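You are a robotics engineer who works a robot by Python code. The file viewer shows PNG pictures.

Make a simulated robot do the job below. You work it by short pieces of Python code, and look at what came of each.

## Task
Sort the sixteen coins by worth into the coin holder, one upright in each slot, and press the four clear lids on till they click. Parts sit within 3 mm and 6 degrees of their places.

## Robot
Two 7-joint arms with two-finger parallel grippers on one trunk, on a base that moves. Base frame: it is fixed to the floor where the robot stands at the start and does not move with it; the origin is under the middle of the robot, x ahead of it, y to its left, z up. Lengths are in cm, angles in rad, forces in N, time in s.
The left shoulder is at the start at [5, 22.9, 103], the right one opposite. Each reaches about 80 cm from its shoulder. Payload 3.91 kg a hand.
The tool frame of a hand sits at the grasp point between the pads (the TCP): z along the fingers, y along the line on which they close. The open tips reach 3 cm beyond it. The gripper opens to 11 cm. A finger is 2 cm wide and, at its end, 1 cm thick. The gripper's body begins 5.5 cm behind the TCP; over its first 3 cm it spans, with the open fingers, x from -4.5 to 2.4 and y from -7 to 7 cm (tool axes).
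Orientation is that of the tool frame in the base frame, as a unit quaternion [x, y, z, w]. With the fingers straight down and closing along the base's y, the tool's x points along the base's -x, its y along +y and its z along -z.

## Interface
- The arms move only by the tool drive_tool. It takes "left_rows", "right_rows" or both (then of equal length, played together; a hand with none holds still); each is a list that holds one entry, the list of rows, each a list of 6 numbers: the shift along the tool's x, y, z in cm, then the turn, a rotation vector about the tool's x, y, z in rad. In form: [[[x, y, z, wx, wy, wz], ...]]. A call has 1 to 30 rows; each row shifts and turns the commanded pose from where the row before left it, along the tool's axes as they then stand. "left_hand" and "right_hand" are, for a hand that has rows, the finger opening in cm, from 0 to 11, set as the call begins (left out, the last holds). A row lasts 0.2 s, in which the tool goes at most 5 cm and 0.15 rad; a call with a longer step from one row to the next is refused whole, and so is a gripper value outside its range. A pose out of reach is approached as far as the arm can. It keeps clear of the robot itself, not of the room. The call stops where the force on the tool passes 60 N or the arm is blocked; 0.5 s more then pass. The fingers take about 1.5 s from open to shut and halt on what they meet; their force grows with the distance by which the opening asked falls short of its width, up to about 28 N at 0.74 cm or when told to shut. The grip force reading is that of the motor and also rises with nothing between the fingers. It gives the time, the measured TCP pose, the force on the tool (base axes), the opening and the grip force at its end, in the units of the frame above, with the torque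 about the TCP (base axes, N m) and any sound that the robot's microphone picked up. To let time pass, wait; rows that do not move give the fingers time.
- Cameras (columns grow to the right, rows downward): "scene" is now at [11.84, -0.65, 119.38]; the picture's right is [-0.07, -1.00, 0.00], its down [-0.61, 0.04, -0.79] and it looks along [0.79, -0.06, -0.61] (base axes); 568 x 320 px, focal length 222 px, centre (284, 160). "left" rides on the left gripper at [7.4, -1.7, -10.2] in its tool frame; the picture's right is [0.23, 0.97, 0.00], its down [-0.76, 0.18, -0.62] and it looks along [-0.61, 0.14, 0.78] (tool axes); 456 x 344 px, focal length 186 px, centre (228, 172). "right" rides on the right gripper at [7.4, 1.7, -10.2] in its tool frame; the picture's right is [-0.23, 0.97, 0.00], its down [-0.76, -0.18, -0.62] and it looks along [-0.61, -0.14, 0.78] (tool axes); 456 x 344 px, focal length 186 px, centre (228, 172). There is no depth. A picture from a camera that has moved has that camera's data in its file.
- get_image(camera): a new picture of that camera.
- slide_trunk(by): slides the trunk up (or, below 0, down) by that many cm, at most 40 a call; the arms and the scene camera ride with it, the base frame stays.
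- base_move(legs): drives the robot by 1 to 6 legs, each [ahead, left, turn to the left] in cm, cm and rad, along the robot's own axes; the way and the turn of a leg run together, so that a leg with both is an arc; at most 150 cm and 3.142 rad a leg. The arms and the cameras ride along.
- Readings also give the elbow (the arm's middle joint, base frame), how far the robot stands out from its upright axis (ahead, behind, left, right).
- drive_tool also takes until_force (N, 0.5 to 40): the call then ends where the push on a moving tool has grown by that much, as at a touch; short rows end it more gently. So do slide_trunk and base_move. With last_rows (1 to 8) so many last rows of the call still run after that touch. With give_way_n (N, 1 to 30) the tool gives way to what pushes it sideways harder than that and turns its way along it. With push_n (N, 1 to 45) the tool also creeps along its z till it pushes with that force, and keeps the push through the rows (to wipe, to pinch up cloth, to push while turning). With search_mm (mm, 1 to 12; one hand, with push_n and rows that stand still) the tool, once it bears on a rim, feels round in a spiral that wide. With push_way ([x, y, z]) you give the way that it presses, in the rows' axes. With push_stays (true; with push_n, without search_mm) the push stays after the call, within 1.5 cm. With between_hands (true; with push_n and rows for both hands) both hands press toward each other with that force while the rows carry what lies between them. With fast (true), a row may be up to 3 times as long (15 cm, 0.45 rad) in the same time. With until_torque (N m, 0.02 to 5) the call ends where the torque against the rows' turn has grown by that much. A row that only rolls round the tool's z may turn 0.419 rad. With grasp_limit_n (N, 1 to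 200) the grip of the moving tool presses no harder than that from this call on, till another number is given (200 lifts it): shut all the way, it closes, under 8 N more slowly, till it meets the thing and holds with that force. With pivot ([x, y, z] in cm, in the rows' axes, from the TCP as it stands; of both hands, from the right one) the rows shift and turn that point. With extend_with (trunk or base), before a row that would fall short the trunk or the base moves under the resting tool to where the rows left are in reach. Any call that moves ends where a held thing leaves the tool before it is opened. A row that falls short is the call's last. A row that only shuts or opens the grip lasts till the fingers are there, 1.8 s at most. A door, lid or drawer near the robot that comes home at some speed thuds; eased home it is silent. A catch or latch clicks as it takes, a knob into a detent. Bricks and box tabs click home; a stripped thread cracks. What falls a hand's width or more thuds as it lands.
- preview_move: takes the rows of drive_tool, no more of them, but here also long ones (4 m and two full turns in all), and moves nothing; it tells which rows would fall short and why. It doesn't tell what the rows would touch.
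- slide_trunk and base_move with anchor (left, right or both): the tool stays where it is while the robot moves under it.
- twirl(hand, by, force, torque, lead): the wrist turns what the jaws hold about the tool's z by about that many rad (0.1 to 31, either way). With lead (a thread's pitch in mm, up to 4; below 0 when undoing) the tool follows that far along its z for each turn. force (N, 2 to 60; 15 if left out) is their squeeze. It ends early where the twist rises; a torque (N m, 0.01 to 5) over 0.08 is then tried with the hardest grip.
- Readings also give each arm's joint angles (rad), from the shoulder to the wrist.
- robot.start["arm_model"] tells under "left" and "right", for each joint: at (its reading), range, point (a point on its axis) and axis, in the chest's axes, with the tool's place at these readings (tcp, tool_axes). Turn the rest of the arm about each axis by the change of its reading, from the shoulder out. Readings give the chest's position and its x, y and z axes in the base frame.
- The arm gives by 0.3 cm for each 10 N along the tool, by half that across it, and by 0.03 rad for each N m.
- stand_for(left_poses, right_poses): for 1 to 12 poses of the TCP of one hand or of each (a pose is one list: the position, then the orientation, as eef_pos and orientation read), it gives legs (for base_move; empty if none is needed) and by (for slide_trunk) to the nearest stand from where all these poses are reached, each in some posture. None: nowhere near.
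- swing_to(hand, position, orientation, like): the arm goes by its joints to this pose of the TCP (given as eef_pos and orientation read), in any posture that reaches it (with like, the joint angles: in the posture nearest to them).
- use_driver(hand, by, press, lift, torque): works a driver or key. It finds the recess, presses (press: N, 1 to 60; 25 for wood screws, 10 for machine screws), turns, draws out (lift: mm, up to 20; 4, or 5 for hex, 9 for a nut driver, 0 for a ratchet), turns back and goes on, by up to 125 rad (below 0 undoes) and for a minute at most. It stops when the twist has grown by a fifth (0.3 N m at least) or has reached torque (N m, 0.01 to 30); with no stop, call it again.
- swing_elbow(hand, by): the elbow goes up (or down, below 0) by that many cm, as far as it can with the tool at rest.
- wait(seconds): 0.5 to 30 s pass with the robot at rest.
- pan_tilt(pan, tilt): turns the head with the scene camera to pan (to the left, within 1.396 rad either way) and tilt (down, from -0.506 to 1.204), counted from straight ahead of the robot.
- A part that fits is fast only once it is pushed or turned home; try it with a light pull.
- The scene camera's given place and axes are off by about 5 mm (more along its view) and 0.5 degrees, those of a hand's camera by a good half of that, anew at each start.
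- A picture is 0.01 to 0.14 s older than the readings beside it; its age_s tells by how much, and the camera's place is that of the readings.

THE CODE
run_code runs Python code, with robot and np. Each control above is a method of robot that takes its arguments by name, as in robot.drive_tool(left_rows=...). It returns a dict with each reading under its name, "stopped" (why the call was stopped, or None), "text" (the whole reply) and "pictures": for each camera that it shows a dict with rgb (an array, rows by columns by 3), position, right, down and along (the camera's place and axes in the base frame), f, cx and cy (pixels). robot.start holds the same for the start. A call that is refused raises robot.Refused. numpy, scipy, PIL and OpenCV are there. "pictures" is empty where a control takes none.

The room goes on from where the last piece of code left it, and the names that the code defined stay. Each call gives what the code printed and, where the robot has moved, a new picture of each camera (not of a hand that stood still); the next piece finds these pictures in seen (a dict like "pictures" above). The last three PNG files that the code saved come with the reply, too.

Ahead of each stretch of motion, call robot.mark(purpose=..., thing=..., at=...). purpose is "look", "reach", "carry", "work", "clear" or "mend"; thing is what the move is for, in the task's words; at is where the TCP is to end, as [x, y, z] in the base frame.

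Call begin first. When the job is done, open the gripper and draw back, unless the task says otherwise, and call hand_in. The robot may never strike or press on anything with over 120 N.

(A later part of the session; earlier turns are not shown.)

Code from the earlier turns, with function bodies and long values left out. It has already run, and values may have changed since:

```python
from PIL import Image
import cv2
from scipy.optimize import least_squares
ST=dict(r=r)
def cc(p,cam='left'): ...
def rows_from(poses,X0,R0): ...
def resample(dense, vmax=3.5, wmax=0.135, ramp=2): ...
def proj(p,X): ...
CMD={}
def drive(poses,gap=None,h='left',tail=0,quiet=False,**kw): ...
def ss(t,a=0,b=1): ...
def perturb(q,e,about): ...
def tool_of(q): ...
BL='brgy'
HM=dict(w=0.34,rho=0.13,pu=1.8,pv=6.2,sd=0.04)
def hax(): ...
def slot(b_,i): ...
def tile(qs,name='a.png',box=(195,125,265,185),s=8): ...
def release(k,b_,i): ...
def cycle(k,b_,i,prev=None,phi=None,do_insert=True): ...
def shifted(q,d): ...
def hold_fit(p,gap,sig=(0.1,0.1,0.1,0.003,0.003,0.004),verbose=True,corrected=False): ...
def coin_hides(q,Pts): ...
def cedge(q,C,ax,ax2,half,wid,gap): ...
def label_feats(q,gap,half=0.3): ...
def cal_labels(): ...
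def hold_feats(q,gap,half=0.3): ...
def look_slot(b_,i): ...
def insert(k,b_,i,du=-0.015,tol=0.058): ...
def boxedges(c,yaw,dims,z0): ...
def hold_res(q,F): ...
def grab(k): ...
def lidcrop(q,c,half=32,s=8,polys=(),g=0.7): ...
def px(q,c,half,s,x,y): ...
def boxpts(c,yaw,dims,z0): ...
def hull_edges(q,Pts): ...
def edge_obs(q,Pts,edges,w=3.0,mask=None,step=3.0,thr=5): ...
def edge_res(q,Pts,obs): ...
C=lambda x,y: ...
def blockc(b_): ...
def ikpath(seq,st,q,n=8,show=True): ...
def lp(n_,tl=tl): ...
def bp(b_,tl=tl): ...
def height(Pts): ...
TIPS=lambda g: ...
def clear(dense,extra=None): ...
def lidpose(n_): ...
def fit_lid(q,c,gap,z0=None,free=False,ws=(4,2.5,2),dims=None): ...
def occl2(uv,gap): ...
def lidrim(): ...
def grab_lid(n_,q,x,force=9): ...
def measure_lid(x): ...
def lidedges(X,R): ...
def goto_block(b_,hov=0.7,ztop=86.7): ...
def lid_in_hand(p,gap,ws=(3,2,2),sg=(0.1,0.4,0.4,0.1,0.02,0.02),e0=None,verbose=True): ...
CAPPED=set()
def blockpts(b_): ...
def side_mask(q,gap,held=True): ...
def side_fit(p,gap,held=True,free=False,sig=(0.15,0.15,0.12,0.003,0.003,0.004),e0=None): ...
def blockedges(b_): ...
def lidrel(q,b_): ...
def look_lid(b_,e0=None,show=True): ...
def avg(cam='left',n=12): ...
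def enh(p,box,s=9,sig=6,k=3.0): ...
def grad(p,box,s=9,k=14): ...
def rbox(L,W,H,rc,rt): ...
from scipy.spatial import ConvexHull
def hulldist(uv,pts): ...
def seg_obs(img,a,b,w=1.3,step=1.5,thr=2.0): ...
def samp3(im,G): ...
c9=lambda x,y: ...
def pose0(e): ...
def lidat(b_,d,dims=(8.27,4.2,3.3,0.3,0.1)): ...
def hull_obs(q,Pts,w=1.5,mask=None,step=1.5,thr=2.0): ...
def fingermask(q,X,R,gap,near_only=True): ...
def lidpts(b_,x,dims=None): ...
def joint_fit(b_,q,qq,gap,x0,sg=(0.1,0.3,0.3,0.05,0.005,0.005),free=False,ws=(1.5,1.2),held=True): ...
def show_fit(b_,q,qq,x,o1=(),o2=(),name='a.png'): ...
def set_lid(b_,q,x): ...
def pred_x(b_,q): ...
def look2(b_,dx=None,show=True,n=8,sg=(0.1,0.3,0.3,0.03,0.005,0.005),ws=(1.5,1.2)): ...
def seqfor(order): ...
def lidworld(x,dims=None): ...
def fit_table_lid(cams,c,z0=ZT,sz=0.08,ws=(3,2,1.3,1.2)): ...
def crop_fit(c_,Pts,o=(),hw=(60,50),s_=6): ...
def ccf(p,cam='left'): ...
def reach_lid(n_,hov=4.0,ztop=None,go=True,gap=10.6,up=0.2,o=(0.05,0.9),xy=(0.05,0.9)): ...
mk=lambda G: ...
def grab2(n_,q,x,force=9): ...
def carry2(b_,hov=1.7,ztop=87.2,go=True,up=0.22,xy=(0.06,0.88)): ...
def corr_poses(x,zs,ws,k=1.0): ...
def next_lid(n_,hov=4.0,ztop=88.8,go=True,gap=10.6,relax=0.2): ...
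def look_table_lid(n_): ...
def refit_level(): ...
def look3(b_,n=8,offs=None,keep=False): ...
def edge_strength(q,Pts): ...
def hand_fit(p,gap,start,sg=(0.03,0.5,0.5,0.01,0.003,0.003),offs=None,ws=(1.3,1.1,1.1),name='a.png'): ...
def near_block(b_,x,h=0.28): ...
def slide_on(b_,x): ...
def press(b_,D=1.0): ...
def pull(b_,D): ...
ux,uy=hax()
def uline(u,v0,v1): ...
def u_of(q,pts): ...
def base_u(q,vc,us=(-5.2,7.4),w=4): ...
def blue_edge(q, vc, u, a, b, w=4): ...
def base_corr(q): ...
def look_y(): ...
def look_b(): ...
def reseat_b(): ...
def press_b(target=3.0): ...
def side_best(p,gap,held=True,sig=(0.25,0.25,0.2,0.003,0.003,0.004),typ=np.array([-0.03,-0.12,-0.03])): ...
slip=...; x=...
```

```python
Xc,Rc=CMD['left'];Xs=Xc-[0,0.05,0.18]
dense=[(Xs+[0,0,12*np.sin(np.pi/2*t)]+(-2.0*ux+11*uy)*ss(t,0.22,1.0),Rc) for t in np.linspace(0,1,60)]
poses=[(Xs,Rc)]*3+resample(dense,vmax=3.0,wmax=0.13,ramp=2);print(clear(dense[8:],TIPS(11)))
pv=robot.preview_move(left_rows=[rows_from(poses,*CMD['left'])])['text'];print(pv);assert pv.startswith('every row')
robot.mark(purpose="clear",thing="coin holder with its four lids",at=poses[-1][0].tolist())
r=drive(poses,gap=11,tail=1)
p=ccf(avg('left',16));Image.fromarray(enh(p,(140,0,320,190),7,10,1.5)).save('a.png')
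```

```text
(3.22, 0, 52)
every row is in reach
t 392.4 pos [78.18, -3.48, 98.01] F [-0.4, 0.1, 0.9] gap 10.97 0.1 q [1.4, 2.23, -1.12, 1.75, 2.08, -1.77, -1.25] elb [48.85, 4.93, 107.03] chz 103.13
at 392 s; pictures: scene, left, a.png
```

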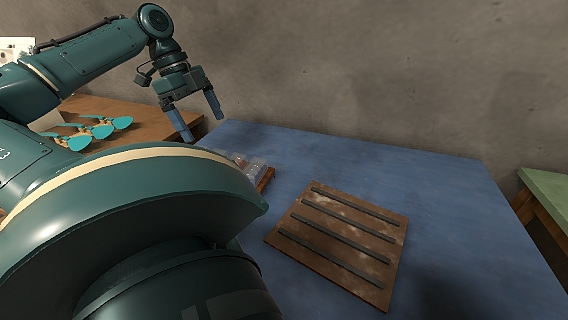

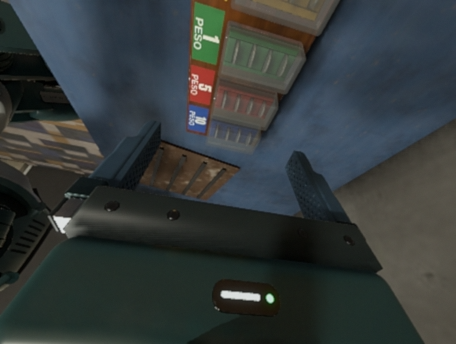

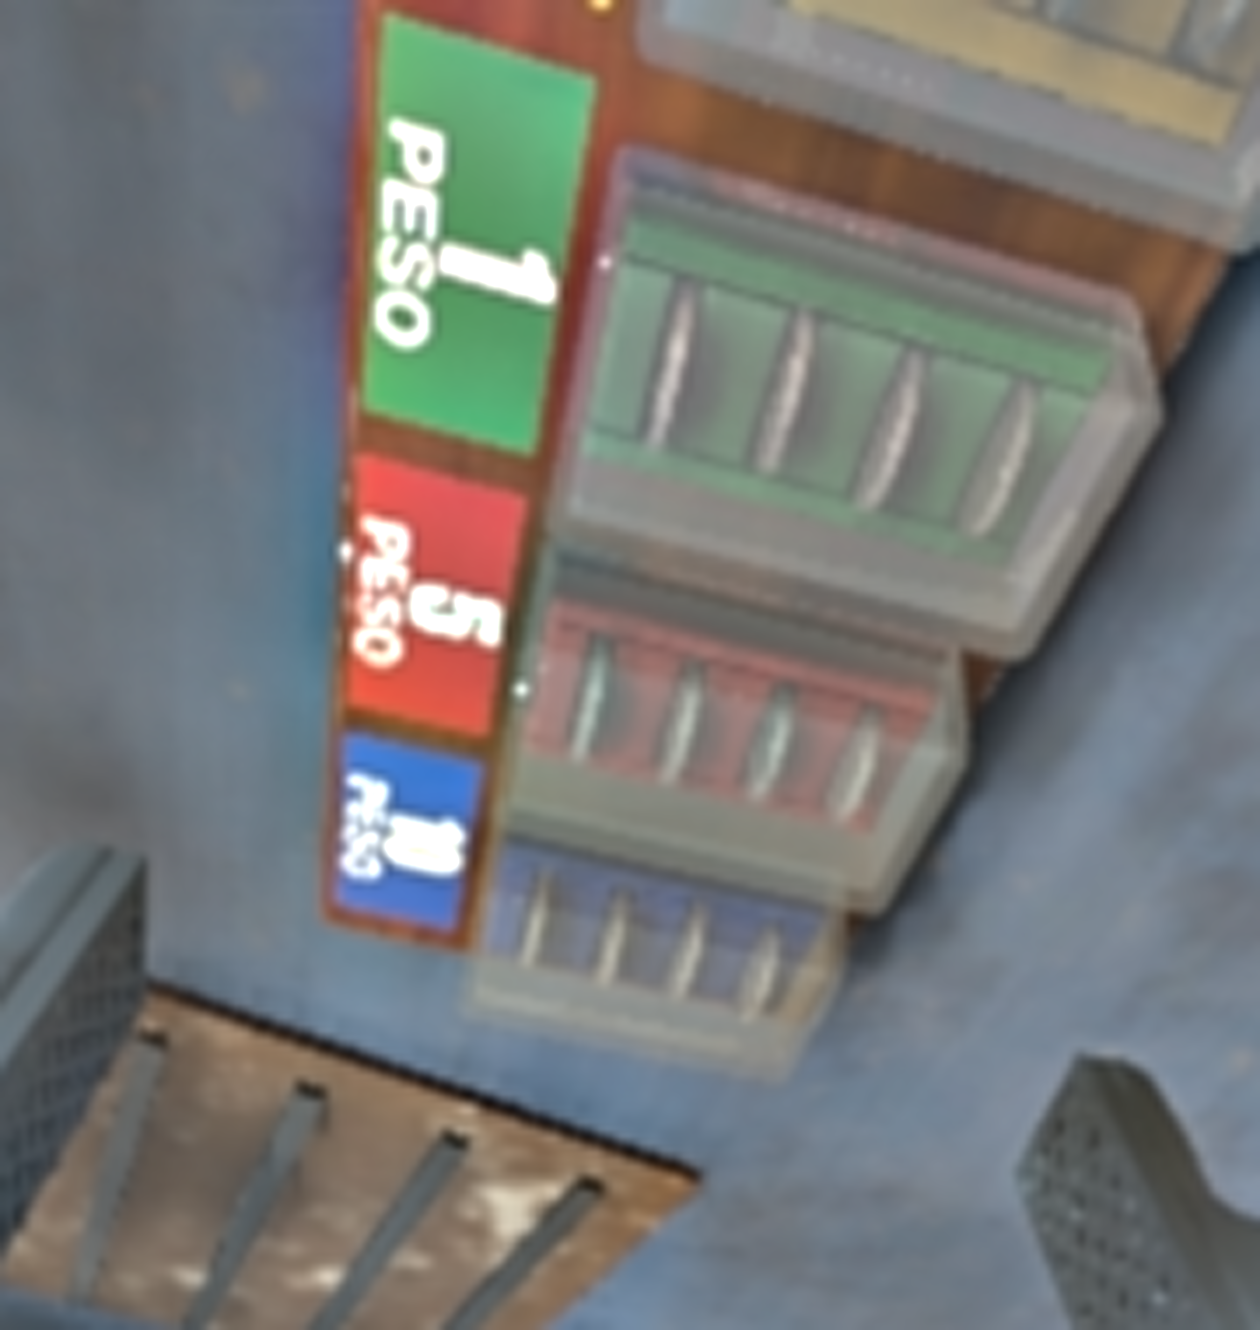

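```python
pp=avg('left',16);keep=set(CAPPED);CAPPED.clear()
q=side_best(pp,11.0,held=False,typ=np.array([-0.03,-0.03,0.0]));CAPPED.update(keep)
bx=(170,0,350,170);im=enh(q,bx,7,10,1.5).copy()
for b_ in 'brgy':
    sc=[(edge_strength(q,lidpts(b_,[0.02,-0.03,z,0,0,0])),z) for z in np.arange(-1.7,-1.0,0.02)] if b_!='y' else None
    x=np.array([0.02,-0.03,-1.36]);x0=x.copy();sg=np.array([0.03,0.03,0.3])
    inside=lambda G:(G[...,1]<2)|(G[...,0]<2)
    for w in(1.3,1.0):
        ob=hull_obs(q,lidpts(b_,np.r_[x,0,0,0]),w,mask=inside,thr=3)
        def f(x): rs=hulldist(proj(q,lidpts(b_,np.r_[x,0,0,0])),ob)/0.3;return np.r_[np.sign(rs)*np.sqrt(2*np.log1p(rs**2/2)),(x-x0)/sg]
        x=least_squares(f,x,x_scale=sg).x
    print(b_,x,len(ob),max(sc)[1].round(2) if sc else '')
    for P_,col in((lidpts(b_,np.r_[x,0,0,0]),(0,255,255)),(blockpts(b_),(255,255,0))):
        uv=proj(q,P_);uv=uv[ConvexHull(uv).vertices];cv2.polylines(im,[np.round((uv-bx[:2])*7*16-8).astype(np.int32)],True,col,1,cv2.LINE_AA,4)
Image.fromarray(im).save('a.png')
print([l for l in robot.get_image(camera='scene')['text'].split('\n') if 'heard' in l])
```

```text
side score 151 tool-cmd [-0.06 -0.15 -0.07]
b [ 0.026 -0.067 -1.449] 89 -1.42
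r [ 0.02  -0.019 -1.405] 107 -1.1
g [ 0.017 -0.04  -1.33 ] 152 -1.24
y [ 0.017 -0.065 -1.42 ] 81 
[]
at 392 s; pictures: a.png
```

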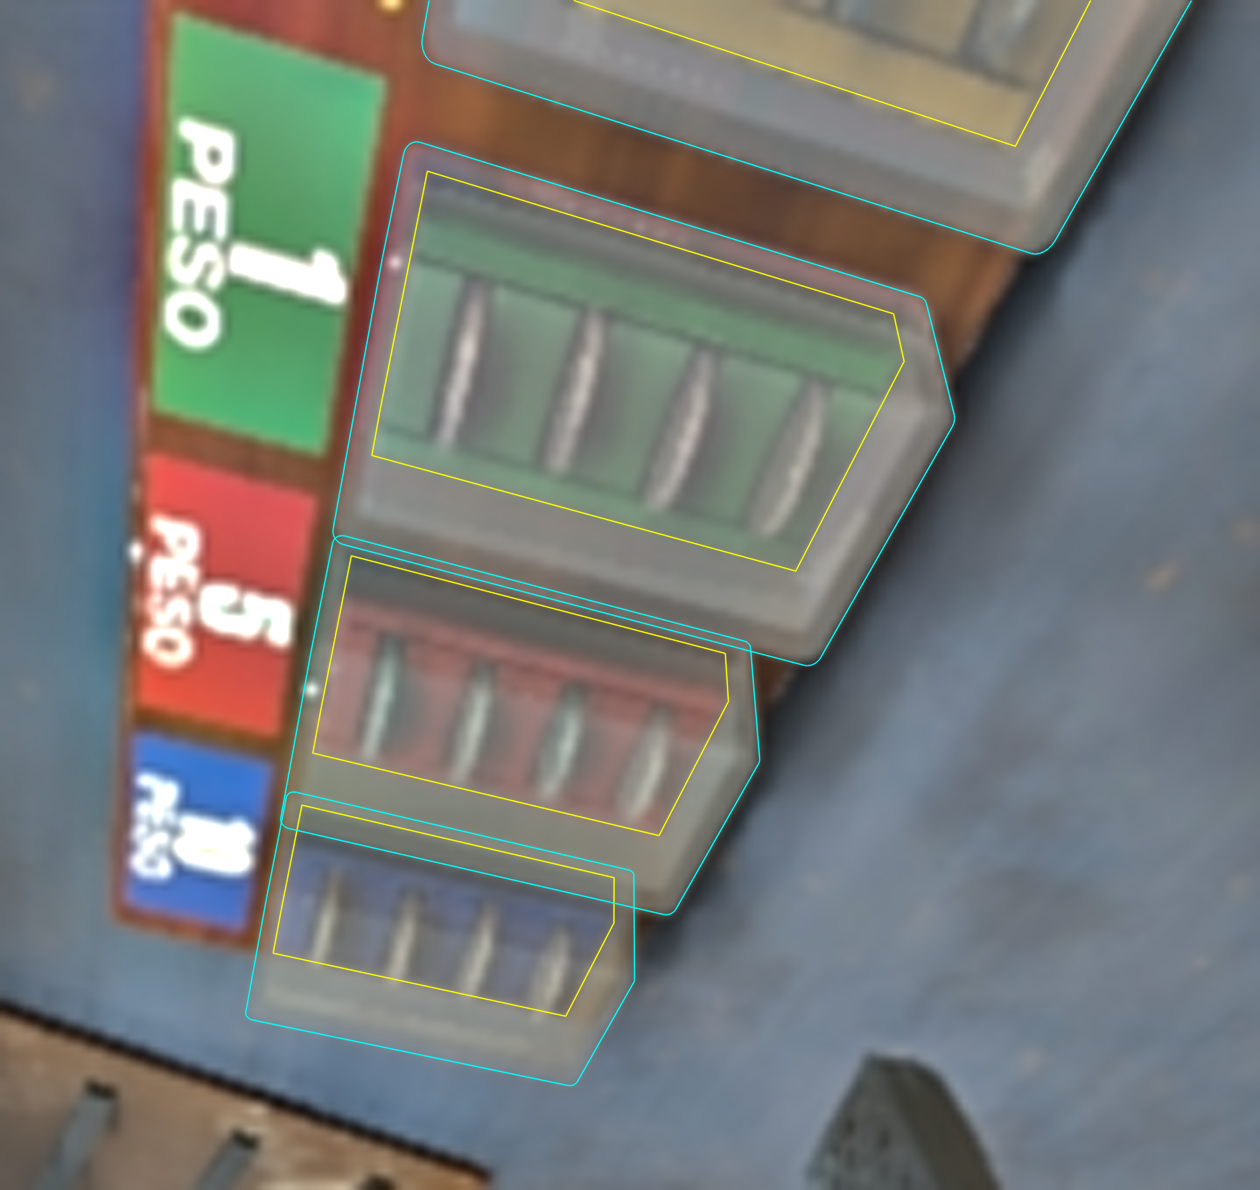

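```python
qy=ST['l3'][0];dd=base_corr(qy);qy2=perturb(qy,np.r_[dd[0]*ux+dd[1]*uy+[0,0,dd[2]],0,0,0],qy['position']);qy2['f32']=qy['f32']
ims=[]
for q_,b_ in((ST['qg'],'r'),(qy2,'g')):
    for nm,(v,z,u0,u1) in {'near rim':(2.13,0,-3.3,3.0),'far top':(-2.13,3.26,-3.3,3.0)}.items():
        O_=slot(b_,0)+ux*HM['ub'];zs=np.arange(-1.75,-1.0,0.01);sc=[]
        for z0 in zs:
            P_=np.array([O_+ux*u+uy*(v-0.03)+[0,0,z+z0] for u in np.linspace(u0,u1,60)]);uv=proj(q_,P_);t=uv[-1]-uv[0];t/=np.linalg.norm(t);nv=np.array([-t[1],t[0]])
            sc.append(np.linalg.norm([(samp3(q_['f32'][...,ch],uv+0.5*nv)-samp3(q_['f32'][...,ch],uv-0.5*nv)).mean() for ch in range(3)]))
        sc=np.array(sc);print(b_,nm,[(round(zs[i],2),round(sc[i],1)) for i in range(1,len(zs)-1) if sc[i]>sc[i-1] and sc[i]>=sc[i+1]])
    ims.append(np.vstack([crop_fit(q_,lidpts(b_,[0.02,-0.03,-1.41,0,0,0]),(),(55,36),8),crop_fit(q_,lidpts(b_,[0.02,-0.03,-1.41,0,0,0])[:1].repeat(3,0)*0+lidpts(b_,[0.02,-0.03,-1.41,0,0,0]).mean(0)+np.eye(3)*0.01,(),(55,36),8)]))
Image.fromarray(np.hstack(ims)).save('a.png')
```

```text
base edges -5.1053605942345355 7.7522864576606 0.006 scale 1.008815994687625 corr [-0.016  0.09   0.112] du 0.01846385481046986
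r near rim [(np.float64(-1.68), np.float64(10.4)), (np.float64(-1.42), np.float64(20.9)), (np.float64(-1.14), np.float64(6.2))]
r far top [(np.float64(-1.61), np.float64(2.7)), (np.float64(-1.37), np.float64(12.6)), (np.float64(-1.08), np.float64(2.9))]
g near rim [(np.float64(-1.53), np.float64(22.7)), (np.float64(-1.22), np.float64(6.7))]
g far top [(np.float64(-1.68), np.float64(2.8)), (np.float64(-1.45), np.float64(11.4))]
at 392 s; pictures: a.png
```

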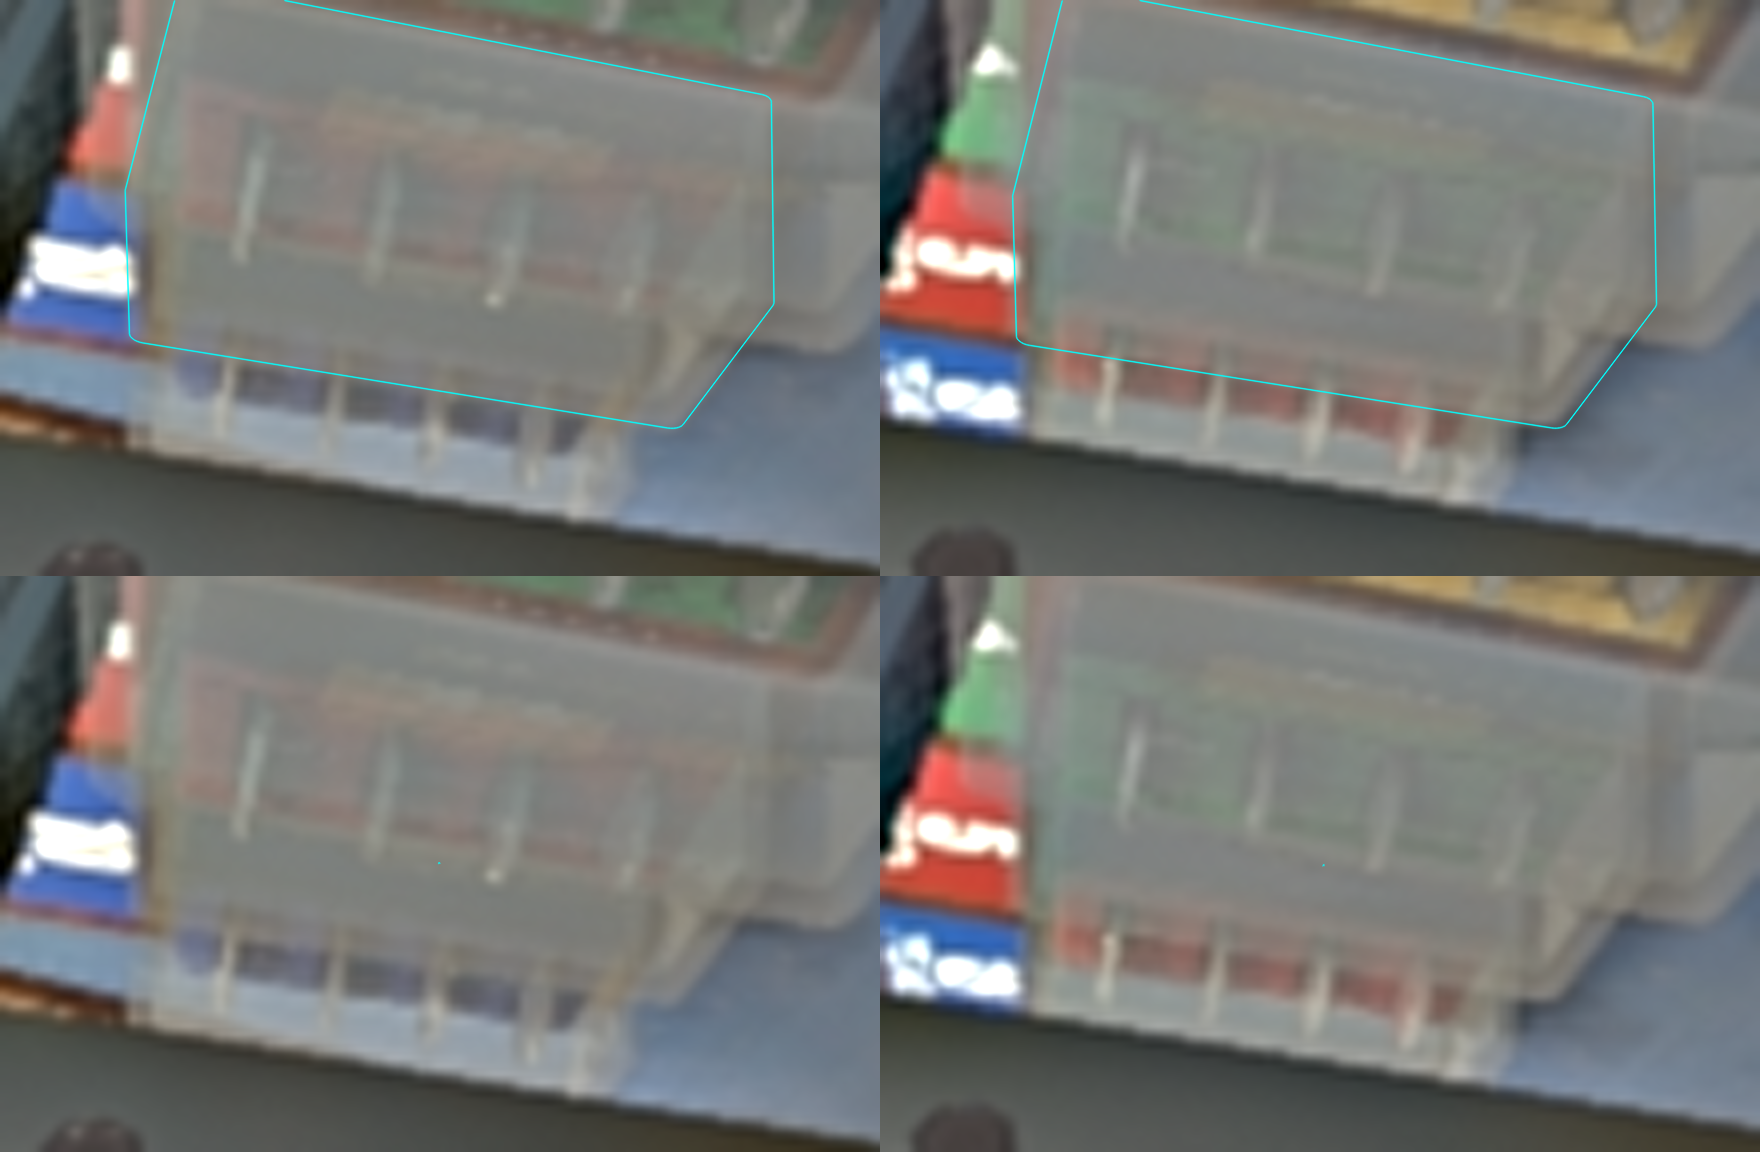

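Request:
hand_in()

```text
Handed in.
```

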